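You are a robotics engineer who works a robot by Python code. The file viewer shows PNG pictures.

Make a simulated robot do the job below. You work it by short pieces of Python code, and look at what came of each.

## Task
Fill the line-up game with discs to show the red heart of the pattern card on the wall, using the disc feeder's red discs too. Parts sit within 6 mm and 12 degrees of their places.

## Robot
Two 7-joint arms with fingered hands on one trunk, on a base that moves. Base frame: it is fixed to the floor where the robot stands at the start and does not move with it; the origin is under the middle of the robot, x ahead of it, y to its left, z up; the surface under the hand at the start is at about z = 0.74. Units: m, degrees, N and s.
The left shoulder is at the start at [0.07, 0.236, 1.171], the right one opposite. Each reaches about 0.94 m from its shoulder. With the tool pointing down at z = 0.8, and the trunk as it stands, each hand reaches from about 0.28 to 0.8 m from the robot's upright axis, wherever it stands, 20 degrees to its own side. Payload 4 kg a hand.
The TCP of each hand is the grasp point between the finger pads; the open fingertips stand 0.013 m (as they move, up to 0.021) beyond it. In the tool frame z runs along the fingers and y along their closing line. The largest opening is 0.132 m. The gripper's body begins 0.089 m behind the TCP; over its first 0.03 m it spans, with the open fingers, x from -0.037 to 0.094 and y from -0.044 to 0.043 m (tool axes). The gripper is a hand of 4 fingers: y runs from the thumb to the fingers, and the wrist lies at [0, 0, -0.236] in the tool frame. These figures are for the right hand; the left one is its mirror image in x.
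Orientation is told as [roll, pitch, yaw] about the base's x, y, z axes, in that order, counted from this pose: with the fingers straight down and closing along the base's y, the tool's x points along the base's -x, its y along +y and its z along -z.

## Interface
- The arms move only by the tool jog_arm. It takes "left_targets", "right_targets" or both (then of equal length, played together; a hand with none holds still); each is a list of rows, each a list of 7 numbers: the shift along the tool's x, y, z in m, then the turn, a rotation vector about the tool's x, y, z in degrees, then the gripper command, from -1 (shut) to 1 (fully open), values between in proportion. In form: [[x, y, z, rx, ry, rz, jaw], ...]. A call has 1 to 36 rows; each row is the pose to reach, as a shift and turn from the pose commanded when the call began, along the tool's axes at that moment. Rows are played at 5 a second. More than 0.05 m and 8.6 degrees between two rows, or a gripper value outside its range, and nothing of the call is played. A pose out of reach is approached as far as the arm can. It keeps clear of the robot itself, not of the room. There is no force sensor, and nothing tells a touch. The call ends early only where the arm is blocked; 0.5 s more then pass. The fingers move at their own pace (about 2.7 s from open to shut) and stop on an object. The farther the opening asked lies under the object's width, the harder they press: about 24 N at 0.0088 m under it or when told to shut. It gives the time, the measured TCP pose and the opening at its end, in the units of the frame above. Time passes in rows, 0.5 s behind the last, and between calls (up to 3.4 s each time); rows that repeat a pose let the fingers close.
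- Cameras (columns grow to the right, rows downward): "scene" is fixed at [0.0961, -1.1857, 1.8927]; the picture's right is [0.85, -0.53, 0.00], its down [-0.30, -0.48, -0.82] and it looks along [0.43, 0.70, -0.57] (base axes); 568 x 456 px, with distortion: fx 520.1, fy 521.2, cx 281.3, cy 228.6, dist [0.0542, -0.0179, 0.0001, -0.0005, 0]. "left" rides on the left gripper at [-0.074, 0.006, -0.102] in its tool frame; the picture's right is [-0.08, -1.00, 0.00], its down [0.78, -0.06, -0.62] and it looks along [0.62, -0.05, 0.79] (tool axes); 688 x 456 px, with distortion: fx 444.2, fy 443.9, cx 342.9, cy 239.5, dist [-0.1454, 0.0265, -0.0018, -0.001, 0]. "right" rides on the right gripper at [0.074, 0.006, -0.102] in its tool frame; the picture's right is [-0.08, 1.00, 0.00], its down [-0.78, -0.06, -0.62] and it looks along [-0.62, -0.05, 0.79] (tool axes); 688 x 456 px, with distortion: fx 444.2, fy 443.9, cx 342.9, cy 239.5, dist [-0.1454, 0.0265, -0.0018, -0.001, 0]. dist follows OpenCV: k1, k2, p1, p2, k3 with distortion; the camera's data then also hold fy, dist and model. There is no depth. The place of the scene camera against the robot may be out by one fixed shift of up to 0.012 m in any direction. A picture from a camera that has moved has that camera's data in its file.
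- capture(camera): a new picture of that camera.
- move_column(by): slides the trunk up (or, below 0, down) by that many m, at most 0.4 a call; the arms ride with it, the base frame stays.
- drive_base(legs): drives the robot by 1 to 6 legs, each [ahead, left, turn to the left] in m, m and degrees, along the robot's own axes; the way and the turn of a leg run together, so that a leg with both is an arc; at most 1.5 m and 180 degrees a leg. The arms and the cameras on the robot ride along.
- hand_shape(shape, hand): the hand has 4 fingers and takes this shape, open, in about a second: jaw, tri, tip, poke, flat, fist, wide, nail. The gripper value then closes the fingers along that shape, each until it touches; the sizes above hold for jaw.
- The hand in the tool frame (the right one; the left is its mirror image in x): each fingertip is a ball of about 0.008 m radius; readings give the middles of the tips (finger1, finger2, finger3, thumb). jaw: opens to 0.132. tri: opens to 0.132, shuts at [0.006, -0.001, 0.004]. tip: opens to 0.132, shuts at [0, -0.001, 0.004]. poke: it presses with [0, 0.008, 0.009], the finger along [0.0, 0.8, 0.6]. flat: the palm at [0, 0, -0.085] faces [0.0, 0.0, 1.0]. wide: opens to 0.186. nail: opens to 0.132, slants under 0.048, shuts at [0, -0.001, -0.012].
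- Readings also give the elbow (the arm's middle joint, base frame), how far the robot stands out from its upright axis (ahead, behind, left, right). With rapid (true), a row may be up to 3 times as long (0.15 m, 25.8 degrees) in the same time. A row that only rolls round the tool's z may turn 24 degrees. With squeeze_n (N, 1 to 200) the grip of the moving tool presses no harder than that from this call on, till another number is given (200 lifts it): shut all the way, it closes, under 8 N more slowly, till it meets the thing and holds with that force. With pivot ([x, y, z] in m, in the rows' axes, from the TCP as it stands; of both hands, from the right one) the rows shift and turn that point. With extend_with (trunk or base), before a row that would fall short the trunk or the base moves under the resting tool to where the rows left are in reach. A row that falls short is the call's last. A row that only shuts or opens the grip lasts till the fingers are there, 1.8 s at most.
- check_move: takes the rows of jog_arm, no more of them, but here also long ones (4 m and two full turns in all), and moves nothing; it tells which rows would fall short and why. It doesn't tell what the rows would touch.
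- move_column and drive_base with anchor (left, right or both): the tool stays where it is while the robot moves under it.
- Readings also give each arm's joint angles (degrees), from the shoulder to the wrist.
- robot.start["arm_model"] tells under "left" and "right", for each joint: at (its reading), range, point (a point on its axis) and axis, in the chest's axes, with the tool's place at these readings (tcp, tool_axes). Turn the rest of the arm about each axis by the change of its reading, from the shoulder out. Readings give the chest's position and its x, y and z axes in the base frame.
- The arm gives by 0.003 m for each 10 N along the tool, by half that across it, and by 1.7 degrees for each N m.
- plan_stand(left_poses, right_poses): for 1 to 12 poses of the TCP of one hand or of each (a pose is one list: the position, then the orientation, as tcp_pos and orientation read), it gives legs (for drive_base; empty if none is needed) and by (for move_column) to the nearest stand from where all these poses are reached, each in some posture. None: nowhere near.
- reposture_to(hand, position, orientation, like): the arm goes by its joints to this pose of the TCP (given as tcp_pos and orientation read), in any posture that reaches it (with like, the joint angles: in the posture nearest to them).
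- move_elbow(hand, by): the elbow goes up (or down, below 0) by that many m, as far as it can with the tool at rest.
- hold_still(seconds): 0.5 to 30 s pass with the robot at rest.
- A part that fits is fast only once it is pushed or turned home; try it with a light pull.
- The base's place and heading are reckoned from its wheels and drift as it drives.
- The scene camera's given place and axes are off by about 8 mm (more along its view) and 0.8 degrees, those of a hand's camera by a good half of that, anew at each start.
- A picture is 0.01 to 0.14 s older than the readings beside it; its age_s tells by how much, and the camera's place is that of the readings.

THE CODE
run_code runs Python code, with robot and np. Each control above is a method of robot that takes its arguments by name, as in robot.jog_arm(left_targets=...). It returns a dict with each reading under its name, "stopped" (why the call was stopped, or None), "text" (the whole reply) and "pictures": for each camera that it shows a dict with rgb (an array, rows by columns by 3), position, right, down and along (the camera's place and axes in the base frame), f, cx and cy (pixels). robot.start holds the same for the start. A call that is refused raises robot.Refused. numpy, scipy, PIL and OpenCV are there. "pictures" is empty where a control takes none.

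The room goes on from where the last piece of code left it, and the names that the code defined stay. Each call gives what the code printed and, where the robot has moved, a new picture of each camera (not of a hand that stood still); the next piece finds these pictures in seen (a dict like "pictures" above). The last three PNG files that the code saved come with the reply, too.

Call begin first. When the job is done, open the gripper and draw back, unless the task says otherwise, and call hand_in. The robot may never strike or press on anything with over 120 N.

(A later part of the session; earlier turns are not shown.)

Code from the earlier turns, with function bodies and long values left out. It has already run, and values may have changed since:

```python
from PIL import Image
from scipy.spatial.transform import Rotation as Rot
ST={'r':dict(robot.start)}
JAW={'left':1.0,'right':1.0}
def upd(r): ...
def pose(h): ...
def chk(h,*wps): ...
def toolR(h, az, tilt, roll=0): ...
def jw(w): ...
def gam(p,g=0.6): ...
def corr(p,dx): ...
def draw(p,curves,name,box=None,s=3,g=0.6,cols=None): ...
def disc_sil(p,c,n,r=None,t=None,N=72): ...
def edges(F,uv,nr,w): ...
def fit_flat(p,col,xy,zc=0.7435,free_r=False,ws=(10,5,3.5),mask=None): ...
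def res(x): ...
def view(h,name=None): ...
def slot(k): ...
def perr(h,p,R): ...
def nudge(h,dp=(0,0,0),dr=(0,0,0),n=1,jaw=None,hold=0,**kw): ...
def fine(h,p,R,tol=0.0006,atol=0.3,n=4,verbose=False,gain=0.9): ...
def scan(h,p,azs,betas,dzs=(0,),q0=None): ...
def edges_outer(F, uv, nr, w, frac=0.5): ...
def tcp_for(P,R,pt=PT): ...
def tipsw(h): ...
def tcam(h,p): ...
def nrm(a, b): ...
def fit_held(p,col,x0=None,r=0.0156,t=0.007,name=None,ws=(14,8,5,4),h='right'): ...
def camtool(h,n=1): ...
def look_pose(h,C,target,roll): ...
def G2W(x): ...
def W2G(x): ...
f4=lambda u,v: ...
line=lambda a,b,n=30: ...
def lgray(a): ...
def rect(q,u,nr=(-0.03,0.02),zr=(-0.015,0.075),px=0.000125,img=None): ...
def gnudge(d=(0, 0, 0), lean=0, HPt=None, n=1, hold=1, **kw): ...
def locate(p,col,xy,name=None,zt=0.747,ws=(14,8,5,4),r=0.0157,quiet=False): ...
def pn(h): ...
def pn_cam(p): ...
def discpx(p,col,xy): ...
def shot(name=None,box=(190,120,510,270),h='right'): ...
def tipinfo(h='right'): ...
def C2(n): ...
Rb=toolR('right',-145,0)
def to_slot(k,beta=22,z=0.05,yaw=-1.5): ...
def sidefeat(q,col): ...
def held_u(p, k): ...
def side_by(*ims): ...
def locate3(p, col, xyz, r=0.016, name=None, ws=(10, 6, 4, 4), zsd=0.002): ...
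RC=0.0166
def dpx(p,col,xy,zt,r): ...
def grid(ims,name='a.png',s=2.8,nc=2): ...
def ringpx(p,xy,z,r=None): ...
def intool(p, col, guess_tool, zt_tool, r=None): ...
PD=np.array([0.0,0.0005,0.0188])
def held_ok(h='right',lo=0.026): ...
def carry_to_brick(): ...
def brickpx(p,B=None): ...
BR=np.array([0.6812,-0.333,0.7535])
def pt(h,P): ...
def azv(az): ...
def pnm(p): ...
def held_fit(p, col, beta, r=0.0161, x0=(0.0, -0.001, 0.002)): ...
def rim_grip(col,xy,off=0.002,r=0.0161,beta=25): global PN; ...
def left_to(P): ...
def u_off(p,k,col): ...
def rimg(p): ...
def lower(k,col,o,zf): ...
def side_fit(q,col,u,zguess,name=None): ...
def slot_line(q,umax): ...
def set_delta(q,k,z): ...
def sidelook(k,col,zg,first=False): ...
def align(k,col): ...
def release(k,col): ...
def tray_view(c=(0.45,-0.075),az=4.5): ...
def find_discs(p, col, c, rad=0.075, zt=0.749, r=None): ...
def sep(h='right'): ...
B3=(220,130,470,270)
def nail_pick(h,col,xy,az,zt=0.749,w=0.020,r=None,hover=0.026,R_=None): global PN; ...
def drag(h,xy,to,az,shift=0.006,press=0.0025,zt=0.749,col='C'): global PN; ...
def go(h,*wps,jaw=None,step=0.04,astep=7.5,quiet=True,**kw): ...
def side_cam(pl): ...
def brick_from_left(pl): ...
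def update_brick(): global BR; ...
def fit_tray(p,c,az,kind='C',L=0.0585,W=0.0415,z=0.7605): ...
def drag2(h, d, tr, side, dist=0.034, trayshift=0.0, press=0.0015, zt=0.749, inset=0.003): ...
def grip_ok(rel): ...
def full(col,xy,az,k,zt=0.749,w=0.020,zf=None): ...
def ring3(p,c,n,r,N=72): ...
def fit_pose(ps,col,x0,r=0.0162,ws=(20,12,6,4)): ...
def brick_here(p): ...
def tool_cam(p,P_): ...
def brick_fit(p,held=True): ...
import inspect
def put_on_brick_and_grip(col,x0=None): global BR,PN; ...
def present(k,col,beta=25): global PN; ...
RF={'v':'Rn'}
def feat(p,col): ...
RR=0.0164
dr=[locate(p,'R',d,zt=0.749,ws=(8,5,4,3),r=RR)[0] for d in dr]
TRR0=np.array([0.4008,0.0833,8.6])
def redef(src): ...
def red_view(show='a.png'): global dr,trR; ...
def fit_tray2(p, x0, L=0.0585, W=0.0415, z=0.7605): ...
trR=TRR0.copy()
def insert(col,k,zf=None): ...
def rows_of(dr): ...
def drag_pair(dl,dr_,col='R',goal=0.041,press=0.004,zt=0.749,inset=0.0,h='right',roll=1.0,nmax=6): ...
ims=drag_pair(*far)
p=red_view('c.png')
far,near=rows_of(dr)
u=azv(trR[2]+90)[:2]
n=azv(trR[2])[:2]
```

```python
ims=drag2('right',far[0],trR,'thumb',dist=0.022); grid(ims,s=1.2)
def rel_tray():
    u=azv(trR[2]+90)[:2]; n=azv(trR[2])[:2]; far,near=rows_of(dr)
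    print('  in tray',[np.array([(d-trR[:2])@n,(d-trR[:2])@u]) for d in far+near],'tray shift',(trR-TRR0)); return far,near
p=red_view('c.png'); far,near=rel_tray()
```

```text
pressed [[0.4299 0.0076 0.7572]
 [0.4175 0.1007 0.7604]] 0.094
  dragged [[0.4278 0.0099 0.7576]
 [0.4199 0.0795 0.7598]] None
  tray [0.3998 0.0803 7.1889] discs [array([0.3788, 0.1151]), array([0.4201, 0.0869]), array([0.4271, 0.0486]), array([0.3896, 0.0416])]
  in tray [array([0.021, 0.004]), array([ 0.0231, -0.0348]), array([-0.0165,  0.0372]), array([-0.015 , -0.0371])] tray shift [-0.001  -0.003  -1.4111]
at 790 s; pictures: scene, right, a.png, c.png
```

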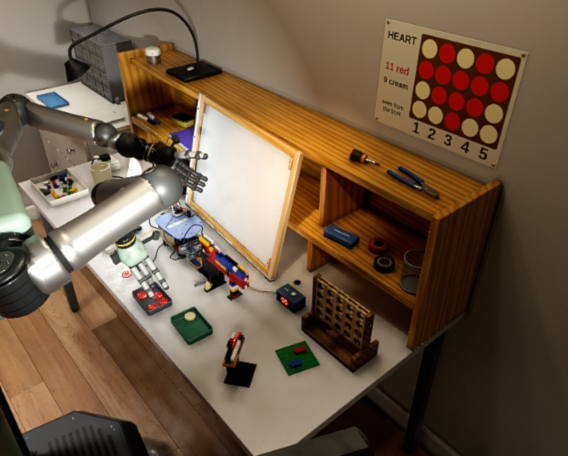

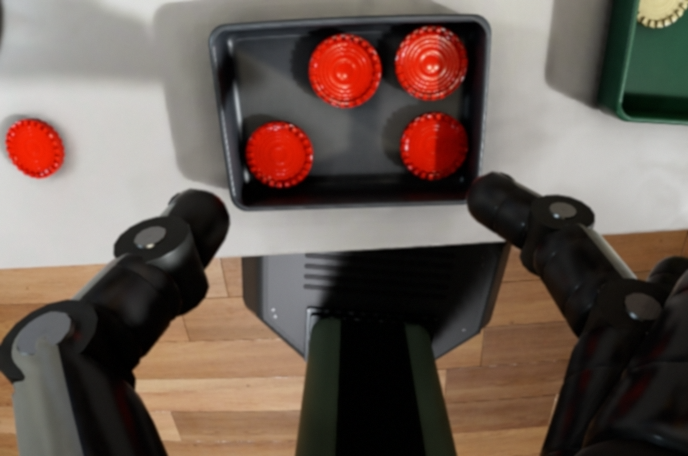

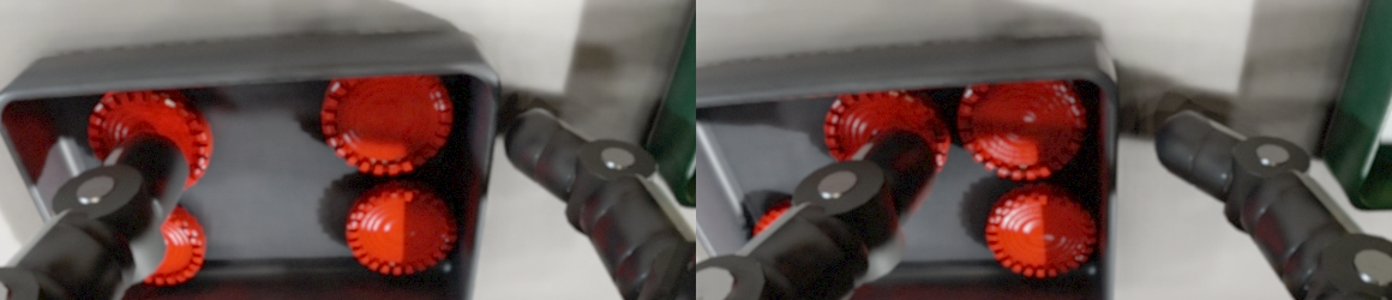

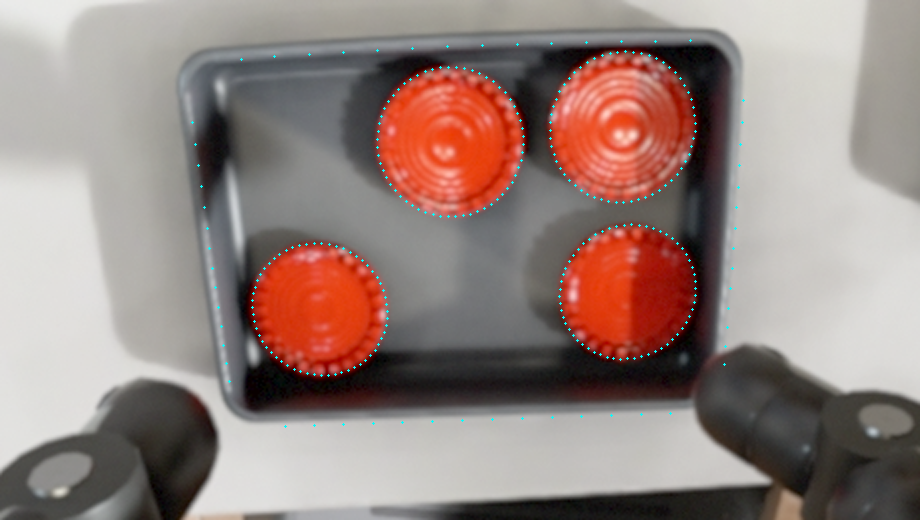

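```python
ims=drag2('right',near[0],trR,'thumb',dist=0.031); grid(ims,s=1.2)
p=red_view('c.png'); far,near=rel_tray()
```

```text
pressed [[0.393  0.0098 0.7553]
 [0.3793 0.1147 0.7604]] 0.1059
  dragged [[0.3916 0.0123 0.758 ]
 [0.3821 0.0859 0.7602]] None
  tray [0.3986 0.0939 6.6716] discs [array([0.3818, 0.0907]), array([0.4189, 0.0978]), array([0.4258, 0.0601]), array([0.3879, 0.0525])]
  in tray [array([0.0206, 0.0016]), array([ 0.0232, -0.0367]), array([-0.017 , -0.0012]), array([-0.0154, -0.0399])] tray shift [-0.0022  0.0106 -1.9284]
at 801 s; pictures: scene, a.png, c.png
```

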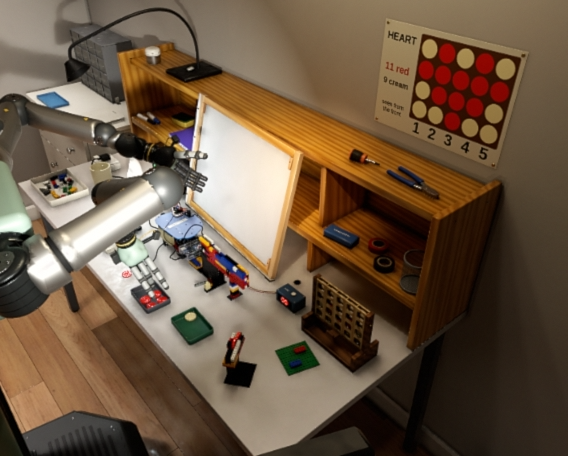

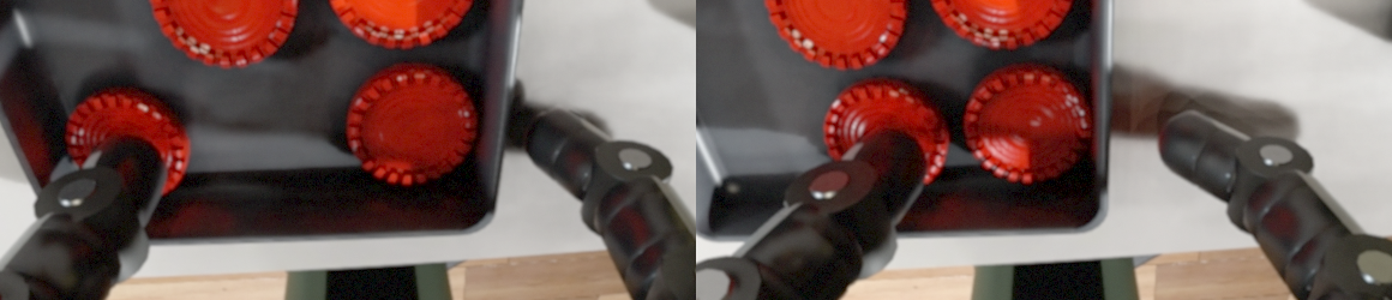

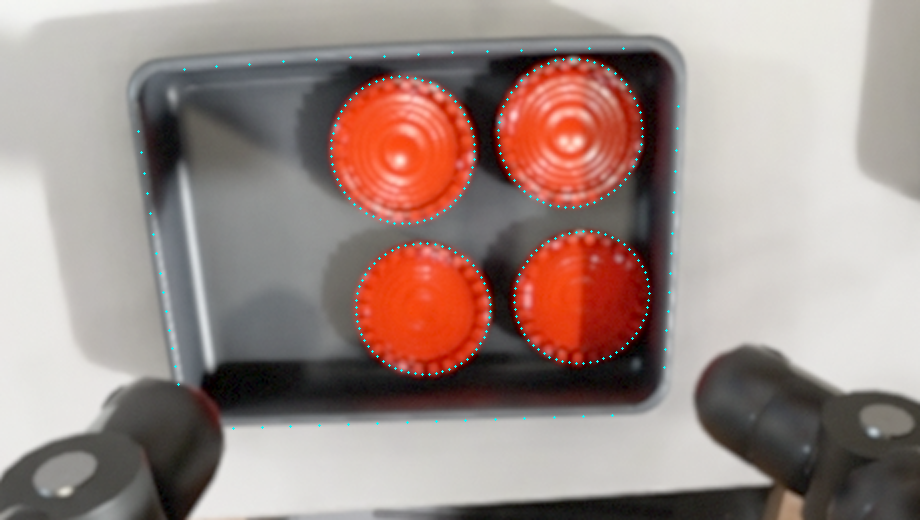

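```python
full('R',far[0],7,3)
```

```text
landed [0.4192 0.0973 0.7472] [0.4196 0.0967 0.7492] disc in tool [-0.0002 -0.0015] True sep 0.0371
  sep closed 0.0305 lifted 0.0297
   w 0.0094 sep 0.0297 f [0.     0.015  0.0062] t [-0.0004 -0.0147  0.0044] spare 0.0915 pn [ 0.6862 -0.338   0.7787]
  brick [ 0.6828 -0.3383] 0.19 26 err [-0.0029 -0.0007 -0.0112]
  brick [ 0.6828 -0.3383] 0.16 6 err [ 0.001  -0.0005  0.0006]
  on brick, off by [-1.2  0.8]
  disc [ 0.6825 -0.3379  0.7601] 0.77 err [-0.0002 -0.0003 -0.0122] px [342.1811 184.7308] 105.2
  disc [ 0.6827 -0.3369  0.7594] 0.79 err [ 0.0008  0.0003 -0.0023] px [343.1362 214.9849] 108.2
  disc [ 0.6853 -0.3373  0.7615] 0.72 err [0.0011 0.0002 0.0017] px [342.6504 227.0717] 109.6
  disc [ 0.6849 -0.3367  0.7607] 0.76 err [ 0.0001  0.0005 -0.0006] px [344.8447 219.2001] 109.2
   w 0.0297 sep 0.0449 f [0.0003 0.0218 0.0043] t [ 0.     -0.0231  0.0024] spare 0.0926 pn [ 0.6839 -0.3379  0.7678]
  in hand [-0.0014 -0.0007 -0.0001] 0.85
  slot line 0.77 mm from 51 shift [ 0.6326 -3.2131]
  side {'n': -0.0014, 'z': 0.0489, 'lean': -1.4508, 'thick': 0.0067, 'len': 0.0066} hand [ 0.0004 -0.0002  0.0476]
  side {'n': -0.0002, 'z': 0.0241, 'lean': -0.1492, 'thick': 0.007, 'len': 0.008} u -0.002
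  side {'n': -0.0005, 'z': 0.0251, 'lean': 0.0653, 'thick': 0.0068, 'len': 0.0083} u -0.0013
  side {'n': -0.0007, 'z': 0.0246, 'lean': 0.019, 'thick': 0.0066, 'len': 0.0084} u -0.0
  side {'n': -0.0001, 'z': 0.0234, 'lean': 0.8143, 'thick': 0.0071, 'len': 0.0081} u -0.0001
  side {'n': 0.0005, 'z': 0.0181, 'lean': 1.1589, 'thick': 0.0069, 'len': 0.0083}
  side {'n': -0.0006, 'z': 0.0096, 'lean': 0.5324, 'thick': 0.0073, 'len': 0.0081} tips z [0.0084 0.009 ]
   w 0.0308 sep 0.0449 f [0.0003 0.0218 0.0043] t [ 0.     -0.0231  0.0024] spare 0.0922 pn [ 0.7984 -0.3613  0.9332]
at 850 s; pictures: scene, right, left, a.png
```

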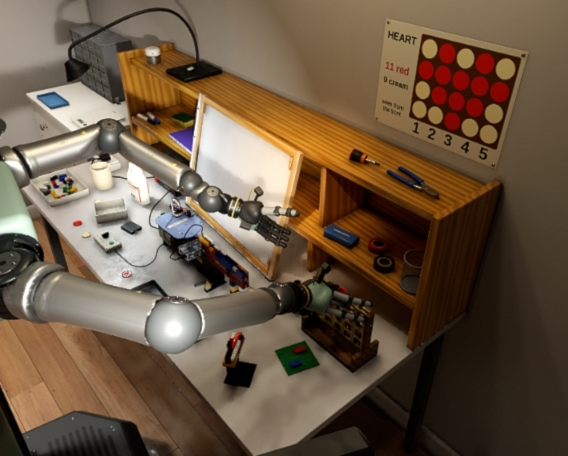

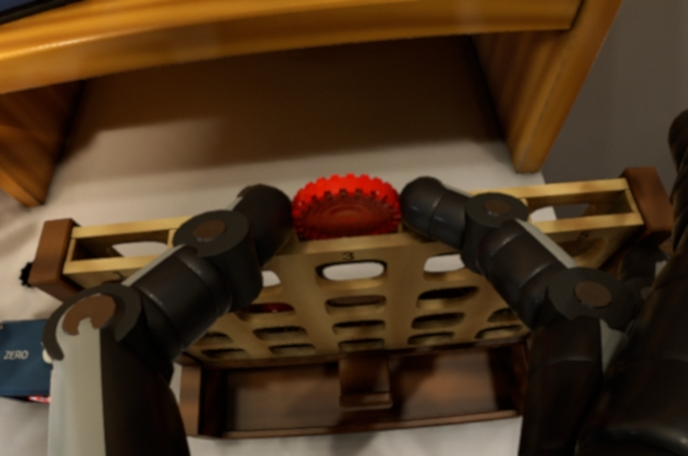

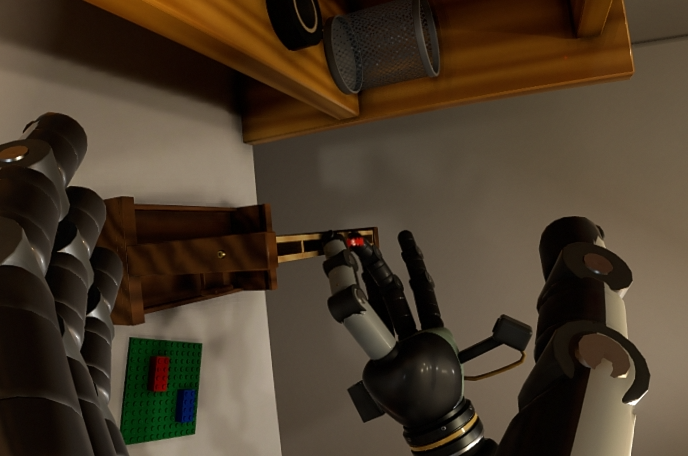

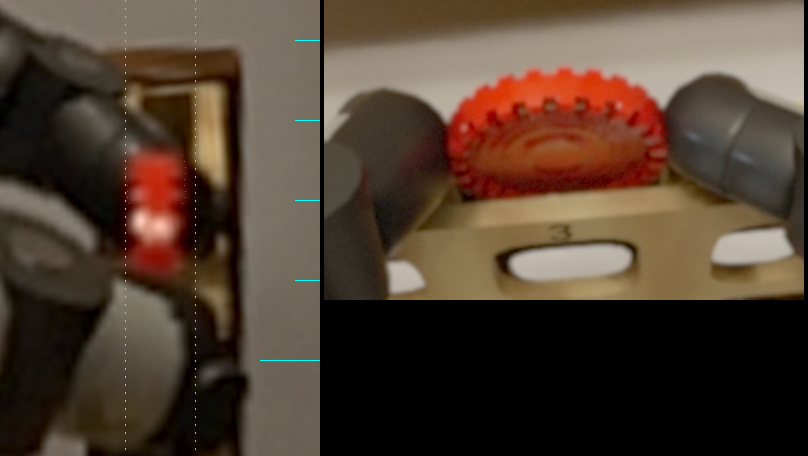

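```python
def rel_(k,col):
    a=release(k,col); update_brick(); p=view('right'); Image.fromarray(gam(p,0.6)).save('b.png')
rel_(3,'R')
p=red_view('c.png'); far,near=rel_tray()
u=azv(trR[2]+90)[:2]; assert abs((near[0]-trR[:2])@u)<0.02
full('R',near[0],7,1)
```

```text
colour left between the fingers 0.12
  placed {1: ['C', 'C'], 2: ['C', 'R'], 3: ['R', 'R'], 4: ['C', 'R'], 5: ['C', 'C']}
  brick shift [ 1.4 -5.8] turn -1.7
  tray [0.3994 0.0936 6.3622] discs [array([0.3826, 0.0897]), array([0.4262, 0.0581]), array([0.3884, 0.0519])]
  in tray [array([ 0.0227, -0.0383]), array([-0.0171, -0.002 ]), array([-0.0155, -0.0402])] tray shift [-0.0014  0.0103 -2.2378]
  landed [0.3793 0.0904 0.7462] [0.3803 0.0893 0.7481] disc in tool [ 0.0006 -0.0015] True sep 0.0358
  sep closed 0.0358 lifted 0.0132
pick failed
at 872 s; pictures: scene, right, left, b.png, c.png, a.png
```

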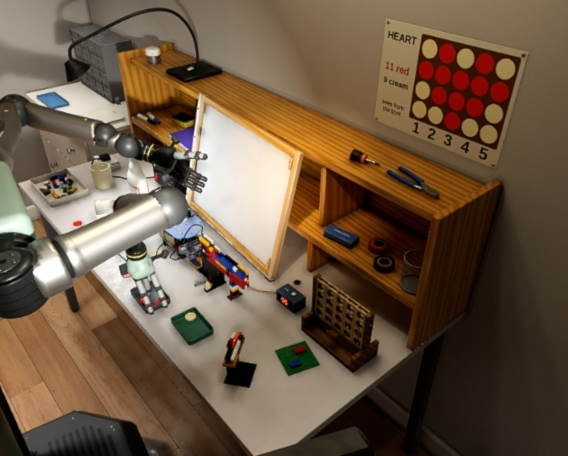

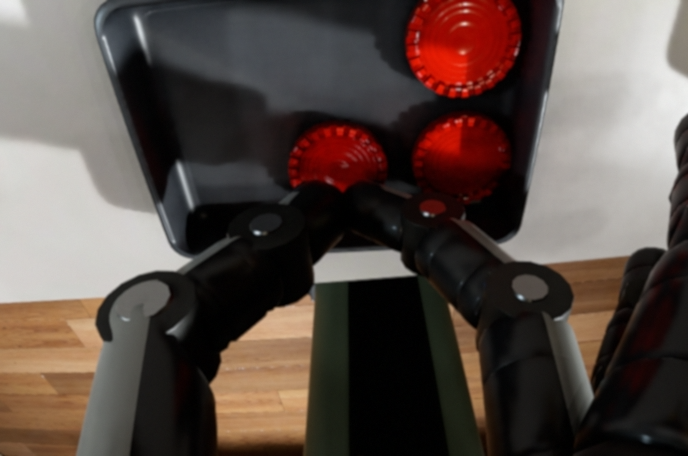

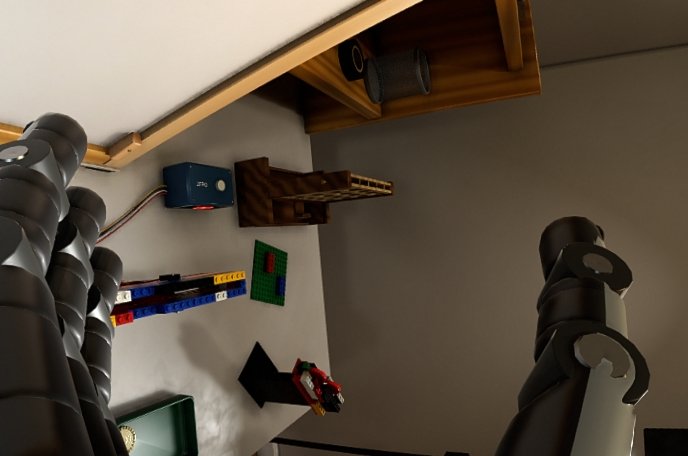

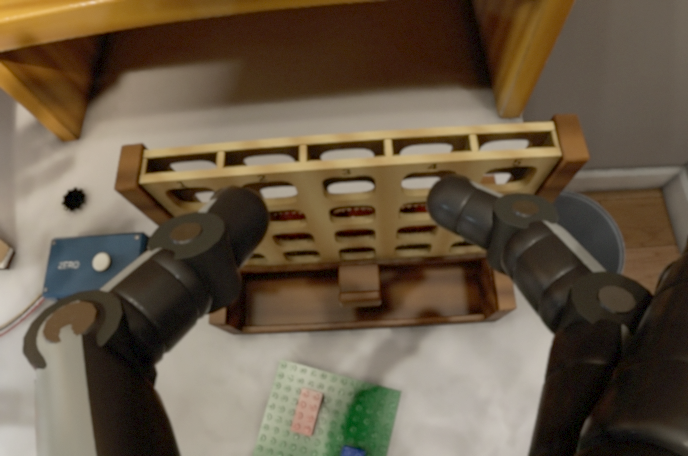

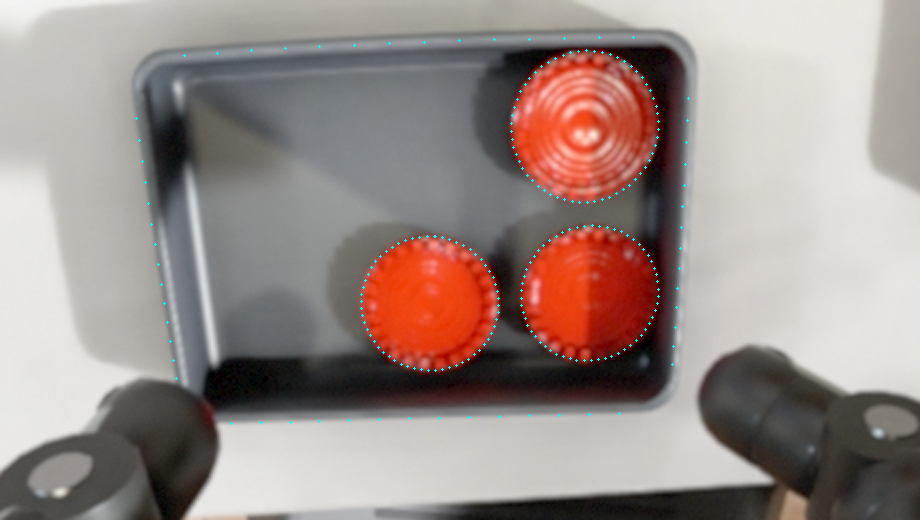

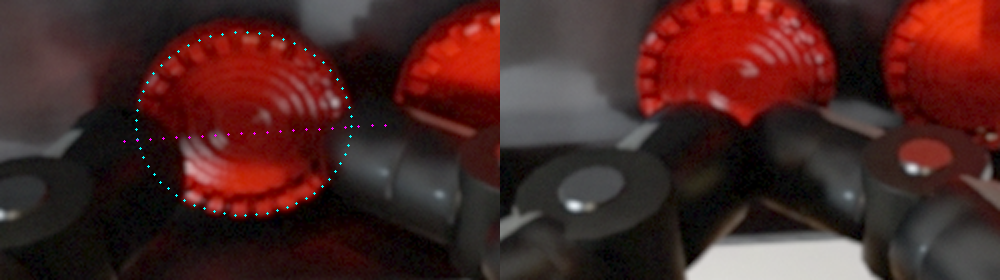

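```python
s=inspect.getsource(nail_pick)
s=s.replace("nudge(h,hold=2); s0=sep(h)\n","""nudge(h,hold=2); s0=sep(h)
    for it in range(3):
        if s0<0.0335: break
        print('  stalled at',round(s0,4)); nudge(h,[0,0,0.0007],hold=3,squeeze_n=4+it); s0=sep(h)
    nudge(h,squeeze_n=3)
""")
redef(s)
nudge('right',[0,0,0.01],n=2,jaw=jw(0.02),hold=2)
full('R',near[0],7,1)
```

```text
landed [0.3812 0.0919 0.7476] [0.3826 0.0916 0.7482] disc in tool [-0.0001 -0.0013] True sep 0.0369
  sep closed 0.031 lifted 0.0299
Traceback (most recent call last):
  File "code127", line 10, in <module>
    full('R',near[0],7,1)
    ~~~~^^^^^^^^^^^^^^^^^
  File "code95", line 17, in full
    carry_to_brick(); im2,rel=put_on_brick_and_grip(col)
    ~~~~~~~~~~~~~~^^
  File "code78", line 10, in carry_to_brick
    go('right',*w1,step=0.022,astep=7.5,quiet=True); assert held_ok(),'lost'
                                                            ~~~~~~~^^
AssertionError: lost
at 887 s; pictures: scene, right
```

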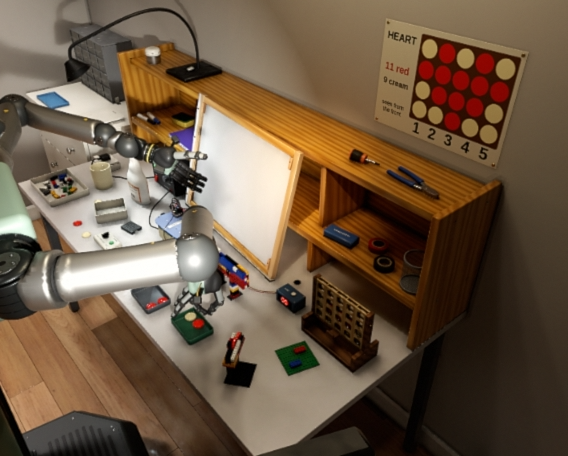

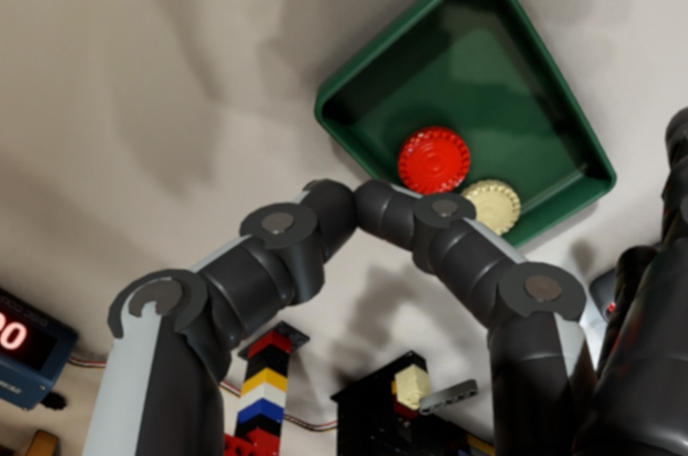

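```python
go('right',([0.48,-0.11,0.84],toolR('right',-60,0)),jaw=jw(0.05),quiet=True)
p=tray_view((0.45,-0.08),4); RF['v']='R'
trC,ol=fit_tray2(p,np.array([0.457,-0.083,4.])); dc=find_discs(p,'C',trC[:2],rad=0.06); drr=find_discs(p,'R',trC[:2],rad=0.06,r=RR); print(trC,dc,drr)
draw(p,[ol]+[ringpx(p,d,0.749,RC) for d in dc+drr],'a.png',(120,0,580,260),2)
u=azv(trC[2]+90)[:2]; n=azv(trC[2])[:2]; print([((d-trC[:2])@n,(d-trC[:2])@u) for d in dc+drr])
```

```text
[ 0.4602 -0.0931  6.087 ] [array([ 0.4712, -0.0519]), array([ 0.4797, -0.0912])] [array([ 0.4797, -0.0911])]
[(np.float64(0.015270092313602669), np.float64(0.0398295887267447)), (np.float64(0.019493329737284983), np.float64(-0.0001759565807871784)), (np.float64(0.019532209388838796), np.float64(-0.00011102657789421172))]
at 892 s; pictures: scene, right, a.png
```

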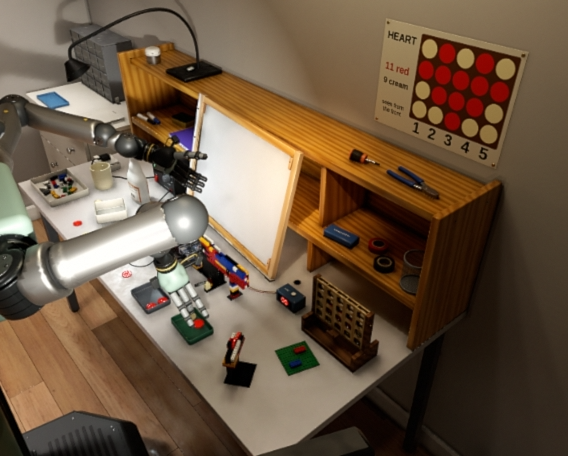

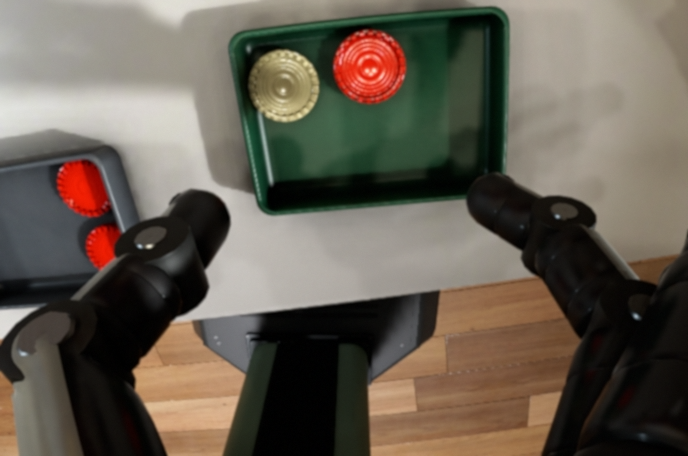

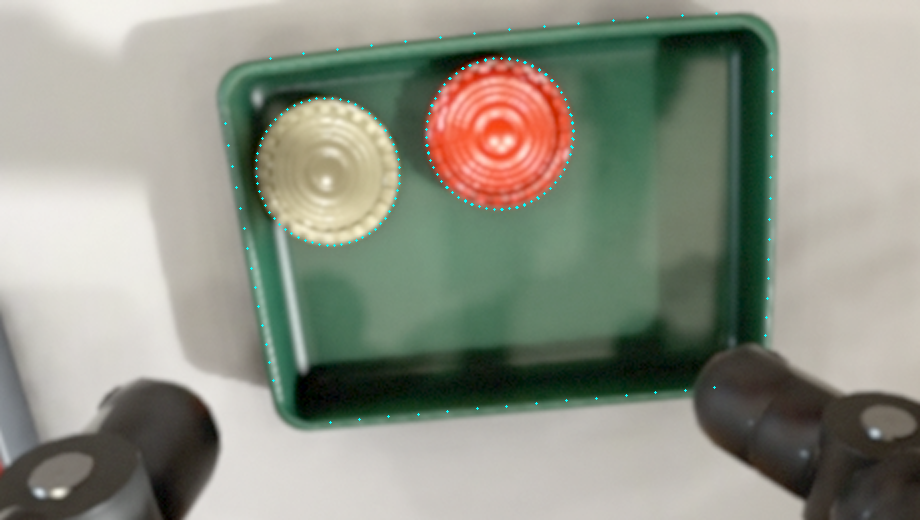

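```python
def carry_to_brick():
    p0,R_=pose('right'); az0=np.degrees(np.arctan2(R_[1,0],R_[0,0]))
    if az0>100: az0-=360
    w0=[([p0[0],p0[1],0.797],R_,0.01)]
    if p0[1]>-0.03: w0+=[([0.455,-0.06,0.797],toolR('right',az0-15,0),0.014)]; az0-=15
    w1=[([0.475,-0.105,0.797],toolR('right',(az0-122)/2,0)),([0.49,-0.125,0.80],toolR('right',-122,0))]
    w2=[([0.60,-0.20,0.82],toolR('right',-122,0)),([0.66,-0.27,0.812],toolR('right',-130,0)),(tcp_for(BR+[0,0,0.022],Rb,PD),Rb,0.012)]
    t=chk('right',*w0,*w1,*w2); assert t.startswith('every'),t
    go('right',*w0,step=0.014,astep=5,quiet=True); print('  sep',round(sep('right'),4),end=''); assert held_ok(),'lost'
    go('right',*w1,step=0.014,astep=5,quiet=True); print(' ',round(sep('right'),4),end=''); assert held_ok(),'lost'
    go('right',*w2,step=0.016,astep=5,quiet=True); tipinfo(); assert held_ok(),'lost'
full('R',drr[0],6,1)
```

```text
landed [ 0.4803 -0.0905  0.7475] [ 0.4825 -0.091   0.7483] disc in tool [-0.0007 -0.0008] True sep 0.0379
  sep closed 0.0314 lifted 0.0309
  sep 0.0299  0.0145Traceback (most recent call last):
  File "code129", line 12, in <module>
    full('R',drr[0],6,1)
    ~~~~^^^^^^^^^^^^^^^^
  File "code95", line 17, in full
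    carry_to_brick(); im2,rel=put_on_brick_and_grip(col)
    ~~~~~~~~~~~~~~^^
  File "code129", line 10, in carry_to_brick
    go('right',*w1,step=0.014,astep=5,quiet=True); print(' ',round(sep('right'),4),end=''); assert held_ok(),'lost'
                                                                                                   ~~~~~~~^^
AssertionError: lost
at 909 s; pictures: scene, right
```

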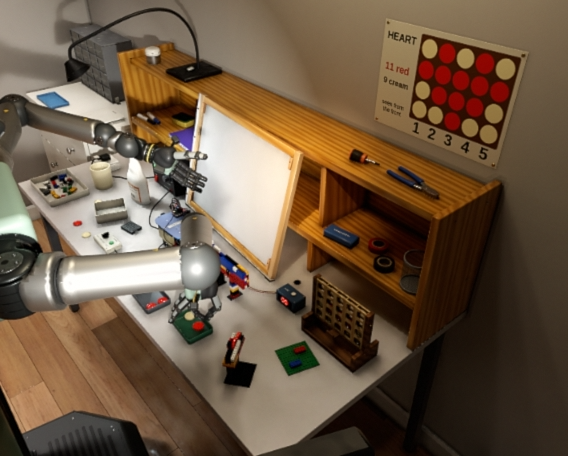

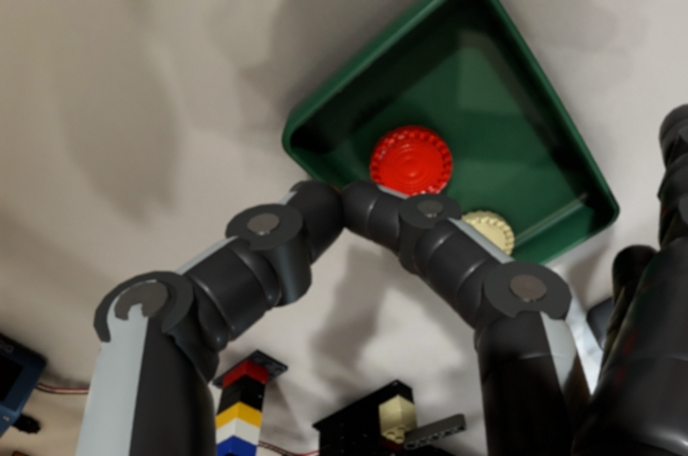

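```python
go('right',([0.475,-0.105,0.82],toolR('right',-60,0)),jaw=jw(0.05),quiet=True)
def green_view(show='c.png'):
    global trC
    p=tray_view((0.45,-0.08),4); RF['v']='R'
    trC,ol=fit_tray2(p,trC); drr=find_discs(p,'R',trC[:2],rad=0.06,r=RR); dc=[d for d in find_discs(p,'C',trC[:2],rad=0.06) if all(np.linalg.norm(d-e)>0.01 for e in drr)]
    draw(p,[ol]+[ringpx(p,d,0.749,RC) for d in dc+drr],show,(120,0,580,260),2)
    u=azv(trC[2]+90)[:2]; n=azv(trC[2])[:2]; print('  tray',trC,'shift',trC[:2]-[0.4536,-0.0747],'cream',dc,'red',drr,[np.array([(d-trC[:2])@n,(d-trC[:2])@u]) for d in dc+drr]); return dc,drr
dc,drr=green_view()
ok,ims=nail_pick('right','R',drr[0],6); ims=[ims[1]]
for i in range(5):
    nudge('right',hold=4); p=view('right'); c,ok,rg=intool(p,'R',[0,-0.001],0.013,RR); T=p['tips']; print(i,round(sep('right'),4),T[1],T[3],c,p['w']); ims.append(draw(p,[rg],None,B3,2))
grid(ims,s=1.0,nc=3)
```

```text
tray [ 0.4612 -0.0913  5.4531] shift [ 0.0076 -0.0166] cream [array([ 0.4727, -0.049 ])] red [array([ 0.4768, -0.1009])] [array([0.0155, 0.041 ]), array([ 0.0147, -0.0111])]
  landed [ 0.4781 -0.0998  0.7463] [ 0.4798 -0.1003  0.7487] disc in tool [-0.002 -0.001] True sep 0.0386
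  landed [ 0.4758 -0.1006  0.7468] [ 0.4768 -0.1008  0.7474] disc in tool [-0.0003 -0.001 ] True sep 0.0372
  sep closed 0.0318 lifted 0.0308
  disc R [0.0009 0.0056] res 0.34 n 25 colour 0.21 False
0 0.0308 [-0.0003  0.0118  0.0061] [-0.0001 -0.019   0.0042] [ 0.0009 -0.0056] 0.0079
  disc R [0.0009 0.0056] res 0.37 n 25 colour 0.22 False
1 0.0308 [-0.0003  0.0118  0.0061] [-0.0001 -0.019   0.0042] [ 0.0009 -0.0056] 0.0079
  disc R [0.0009 0.0056] res 0.36 n 25 colour 0.21 False
2 0.0308 [-0.0003  0.0118  0.0061] [-0.0001 -0.019   0.0042] [ 0.0009 -0.0056] 0.0079
  disc R [0.0009 0.0056] res 0.38 n 25 colour 0.19 False
3 0.0308 [-0.0003  0.0118  0.0061] [-0.0001 -0.019   0.0042] [ 0.0009 -0.0056] 0.0079
  disc R [0.0009 0.0056] res 0.4 n 25 colour 0.21 False
4 0.0308 [-0.0003  0.0118  0.0061] [-0.0001 -0.019   0.0042] [ 0.0009 -0.0056] 0.0079
at 932 s; pictures: scene, right, c.png, a.png
```

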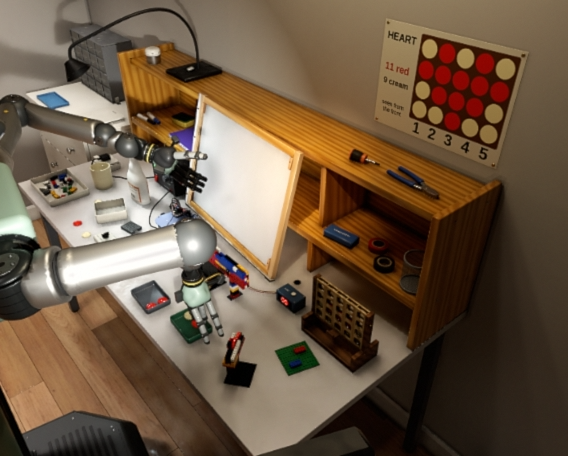

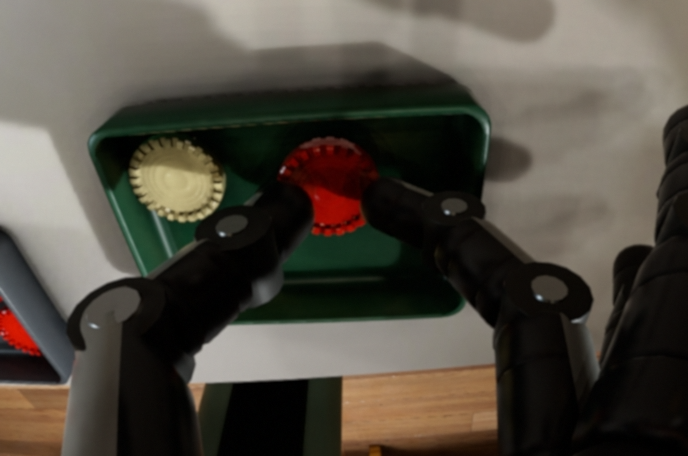

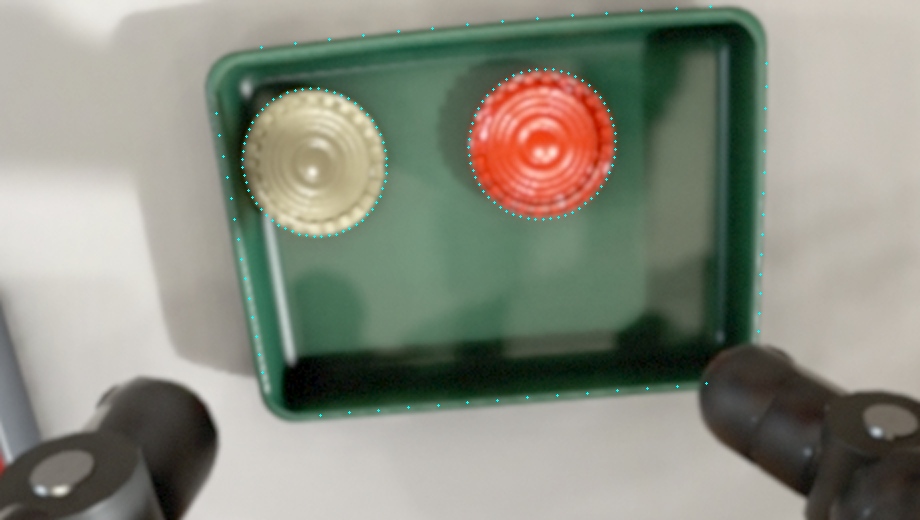

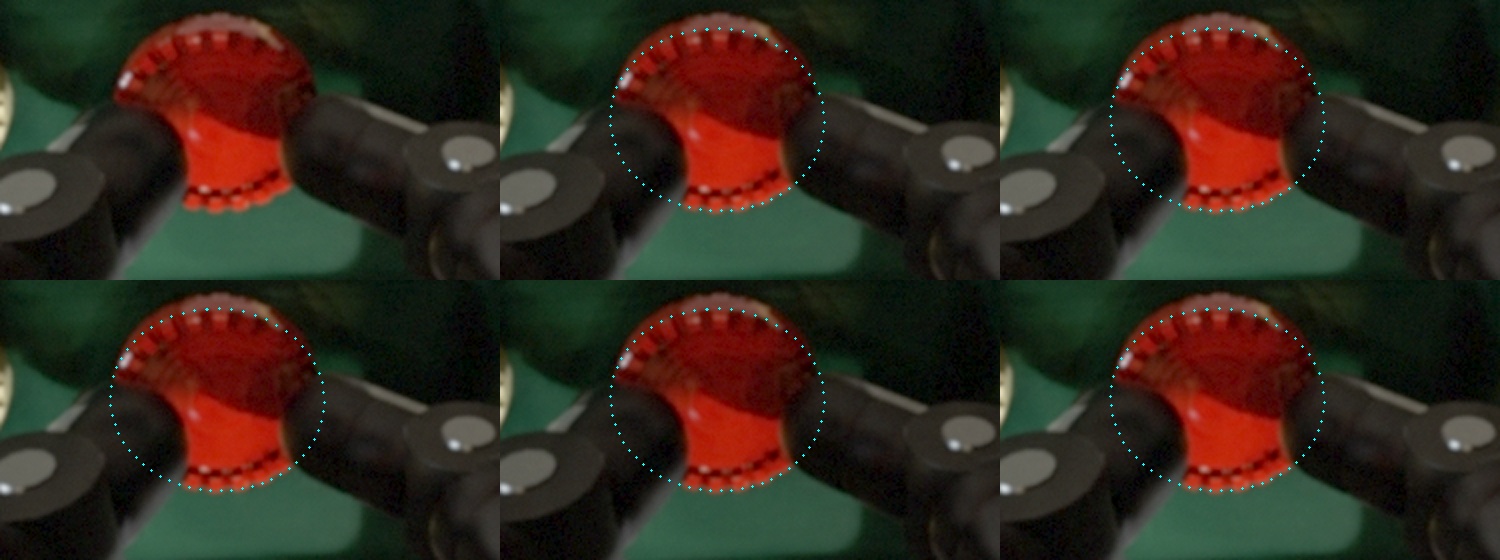

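```python
p0,R_=pose('right'); print(p0); ims=[]
for az in (-15,-36,-57,-78,-99,-122):
    go('right',([p0[0],p0[1],p0[2]+0.002],toolR('right',az,0)),astep=5,quiet=True); p=view('right'); T=p['tips']
    print(az,round(sep('right'),4),T[1],T[3],np.round(ST['r']['right_joints'] if 'right_joints' in ST['r'] else 0,0)); ims.append(draw(p,[],None,B3,2))
    if not held_ok(): break
grid(ims,s=1.0,nc=3); print([k for k in ST['r'].keys()])
```

```text
[ 0.4776 -0.1032  0.7742]
-15 0.0308 [-0.0003  0.0118  0.0061] [-0.0001 -0.019   0.0042] 0
-36 0.0308 [-0.0003  0.0118  0.0061] [-0.0001 -0.019   0.0042] 0
-57 0.0308 [-0.0003  0.0118  0.0061] [-0.0001 -0.019   0.0042] 0
-78 0.0308 [-0.0003  0.0118  0.0061] [-0.0001 -0.019   0.0042] 0
-99 0.0308 [-0.0003  0.0118  0.0061] [-0.0001 -0.019   0.0042] 0
-122 0.0308 [-0.0003  0.0118  0.0061] [-0.0001 -0.019   0.0042] 0
['stopped', 'text', 'time_s', 'left_tcp_pos', 'left_orientation', 'left_width', 'left_shape', 'left_fingertips', 'left_joint angles', 'left_elbow', 'right_tcp_pos', 'right_orientation', 'right_width', 'right_shape', 'right_fingertips', 'right_joint angles', 'right_elbow', 'trunk travel left (down, up)', 'robot x, y, heading', 'stands out', 'chest position', 'chest axes', 'pictures', 'arm_model', "left joints allow a turn about the tool's z of", "right joints allow a turn about the tool's z of", 'left hand out of reach, approached as far as the arm can', 'right hand out of reach, approached as far as the arm can']
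at 940 s; pictures: scene, right, a.png
```

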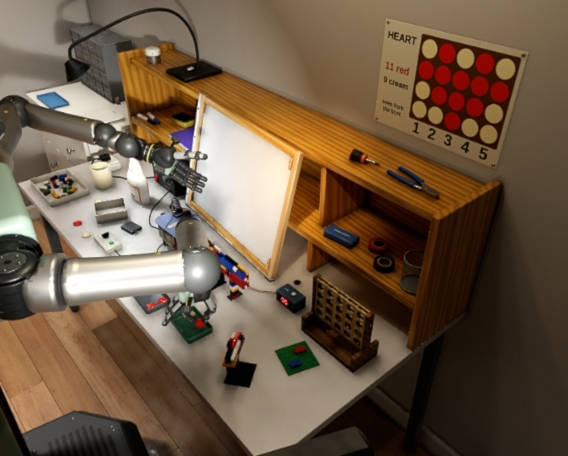

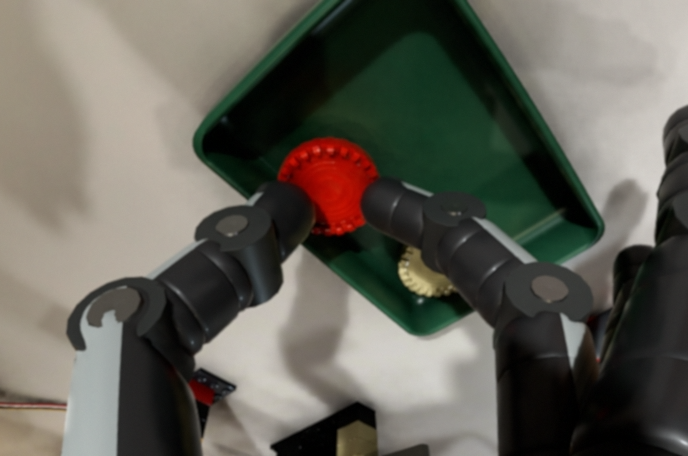

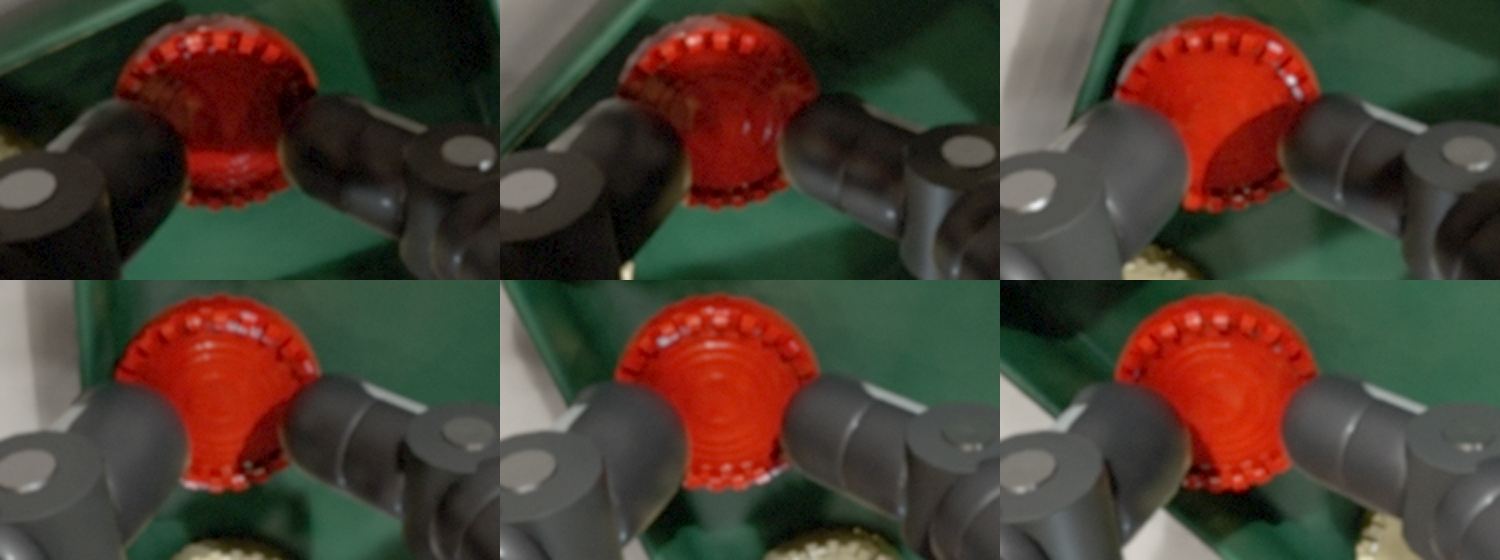

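```python
def carry_rest():
    p0,R_=pose('right')
    w2=[([p0[0],p0[1],0.797],R_,0.01),([0.50,-0.135,0.80],toolR('right',-122,0)),([0.60,-0.20,0.82],toolR('right',-122,0)),([0.66,-0.27,0.812],toolR('right',-130,0)),(tcp_for(BR+[0,0,0.022],Rb,PD),Rb,0.012)]
    t=chk('right',*w2); assert t.startswith('every'),t
    go('right',*w2,step=0.016,astep=5,quiet=True); tipinfo(); assert held_ok(),'lost'
def finish(col,k):
    im2,rel=put_on_brick_and_grip(col)
    if not grip_ok(rel): grid(im2,s=1.2); print('poor grip'); return
    insert(col,k)
carry_rest(); finish('R',1)
```

```text
w 0.0079 sep 0.0308 f [-0.0003  0.0118  0.0061] t [-0.0001 -0.019   0.0042] spare 0.0927 pn [ 0.6843 -0.3412  0.7825]
  brick [ 0.683 -0.337] 0.28 23 err [-0.0023  0.0053 -0.0145]
  brick [ 0.683 -0.337] 0.59 19 err [0.0009 0.0002 0.0004]
  on brick, off by [-0.5 -2.6]
  disc [ 0.6829 -0.3409  0.7621] 0.68 err [ 0.     -0.0007 -0.0145] px [339.9779 178.4521] 104.4
  disc [ 0.6848 -0.3382  0.761 ] 0.74 err [0.001  0.0011 0.0005] px [345.3644 224.0652] 108.8
   w 0.0273 sep 0.044 f [0.0005 0.0218 0.0045] t [-0.0009 -0.0222  0.0033] spare 0.0905 pn [ 0.6814 -0.3413  0.7685]
  in hand [-0.0045 -0.0011 -0.0001] 0.74
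  slot line 0.93 mm from 21 shift [-0.3532 -3.3413]
  side {'n': -0.0003, 'z': 0.0458, 'lean': -1.0262, 'thick': 0.0069, 'len': 0.0066} hand [-0.0756  0.0003  0.048 ]
  side {'n': 0.001, 'z': 0.0247, 'lean': -11.4213, 'thick': 0.0064, 'len': 0.0079} u -0.0001
  side {'n': 0.0005, 'z': 0.0233, 'lean': -11.1537, 'thick': 0.0065, 'len': 0.0078} u -0.0009
  side {'n': -0.0003, 'z': 0.0228, 'lean': -13.0183, 'thick': 0.0064, 'len': 0.008} u 0.0006
  side {'n': -0.0004, 'z': 0.0179, 'lean': -12.4843, 'thick': 0.0065, 'len': 0.0081}
  side {'n': -0.0018, 'z': 0.0099, 'lean': -4.4388, 'thick': 0.0068, 'len': 0.0078} tips z [0.0109 0.0102]
   w 0.0278 sep 0.044 f [0.0005 0.0218 0.0045] t [-0.0009 -0.0222  0.0033] spare 0.0931 pn [ 0.7862 -0.292   0.9356]
at 976 s; pictures: scene, right, left, a.png
```

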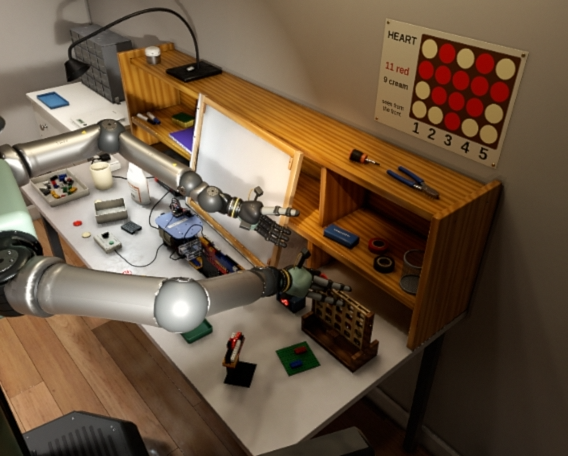

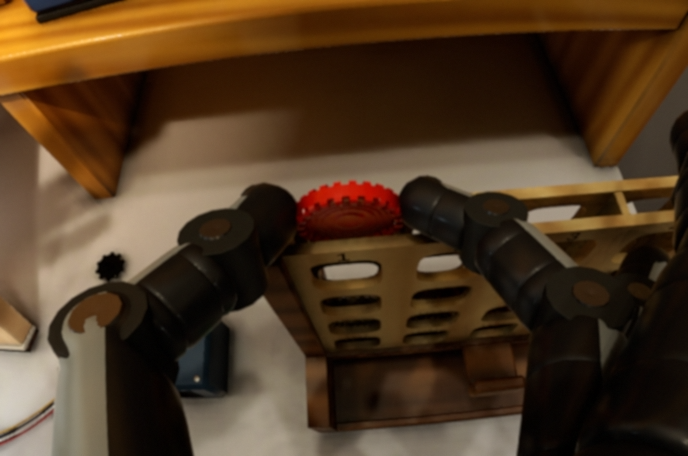

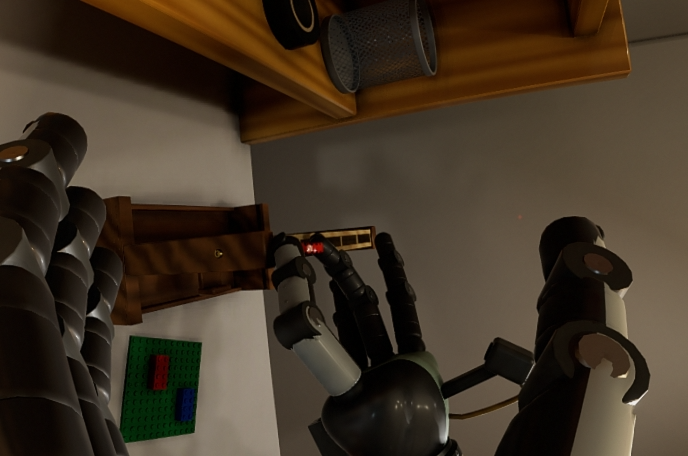

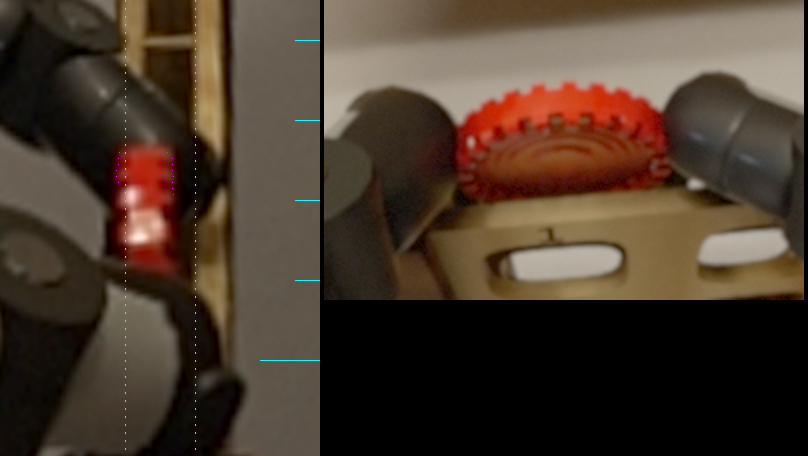

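```python
gnudge([0,0.0014,0]); o,im=sidelook(1,'R',0.01); print(o); assert abs(o['n'])<0.0013
rel_(1,'R')
p=red_view('c.png'); far,near=rel_tray()
```

```text
{'n': 0.0004, 'z': 0.0092, 'lean': -9.5953, 'thick': 0.0066, 'len': 0.0084}
  colour left between the fingers 0.12
  placed {1: ['C', 'C', 'R'], 2: ['C', 'R'], 3: ['R', 'R'], 4: ['C', 'R'], 5: ['C', 'C']}
  brick shift [ 2.9 -6.4] turn -1.8
  tray [0.3972 0.0898 6.6504] discs [array([0.4246, 0.0546]), array([0.3866, 0.0476])]
  in tray [array([ 0.0231, -0.0381]), array([-0.0154, -0.0406])] tray shift [-0.0036  0.0065 -1.9496]
at 988 s; pictures: scene, right, left, b.png, c.png
```

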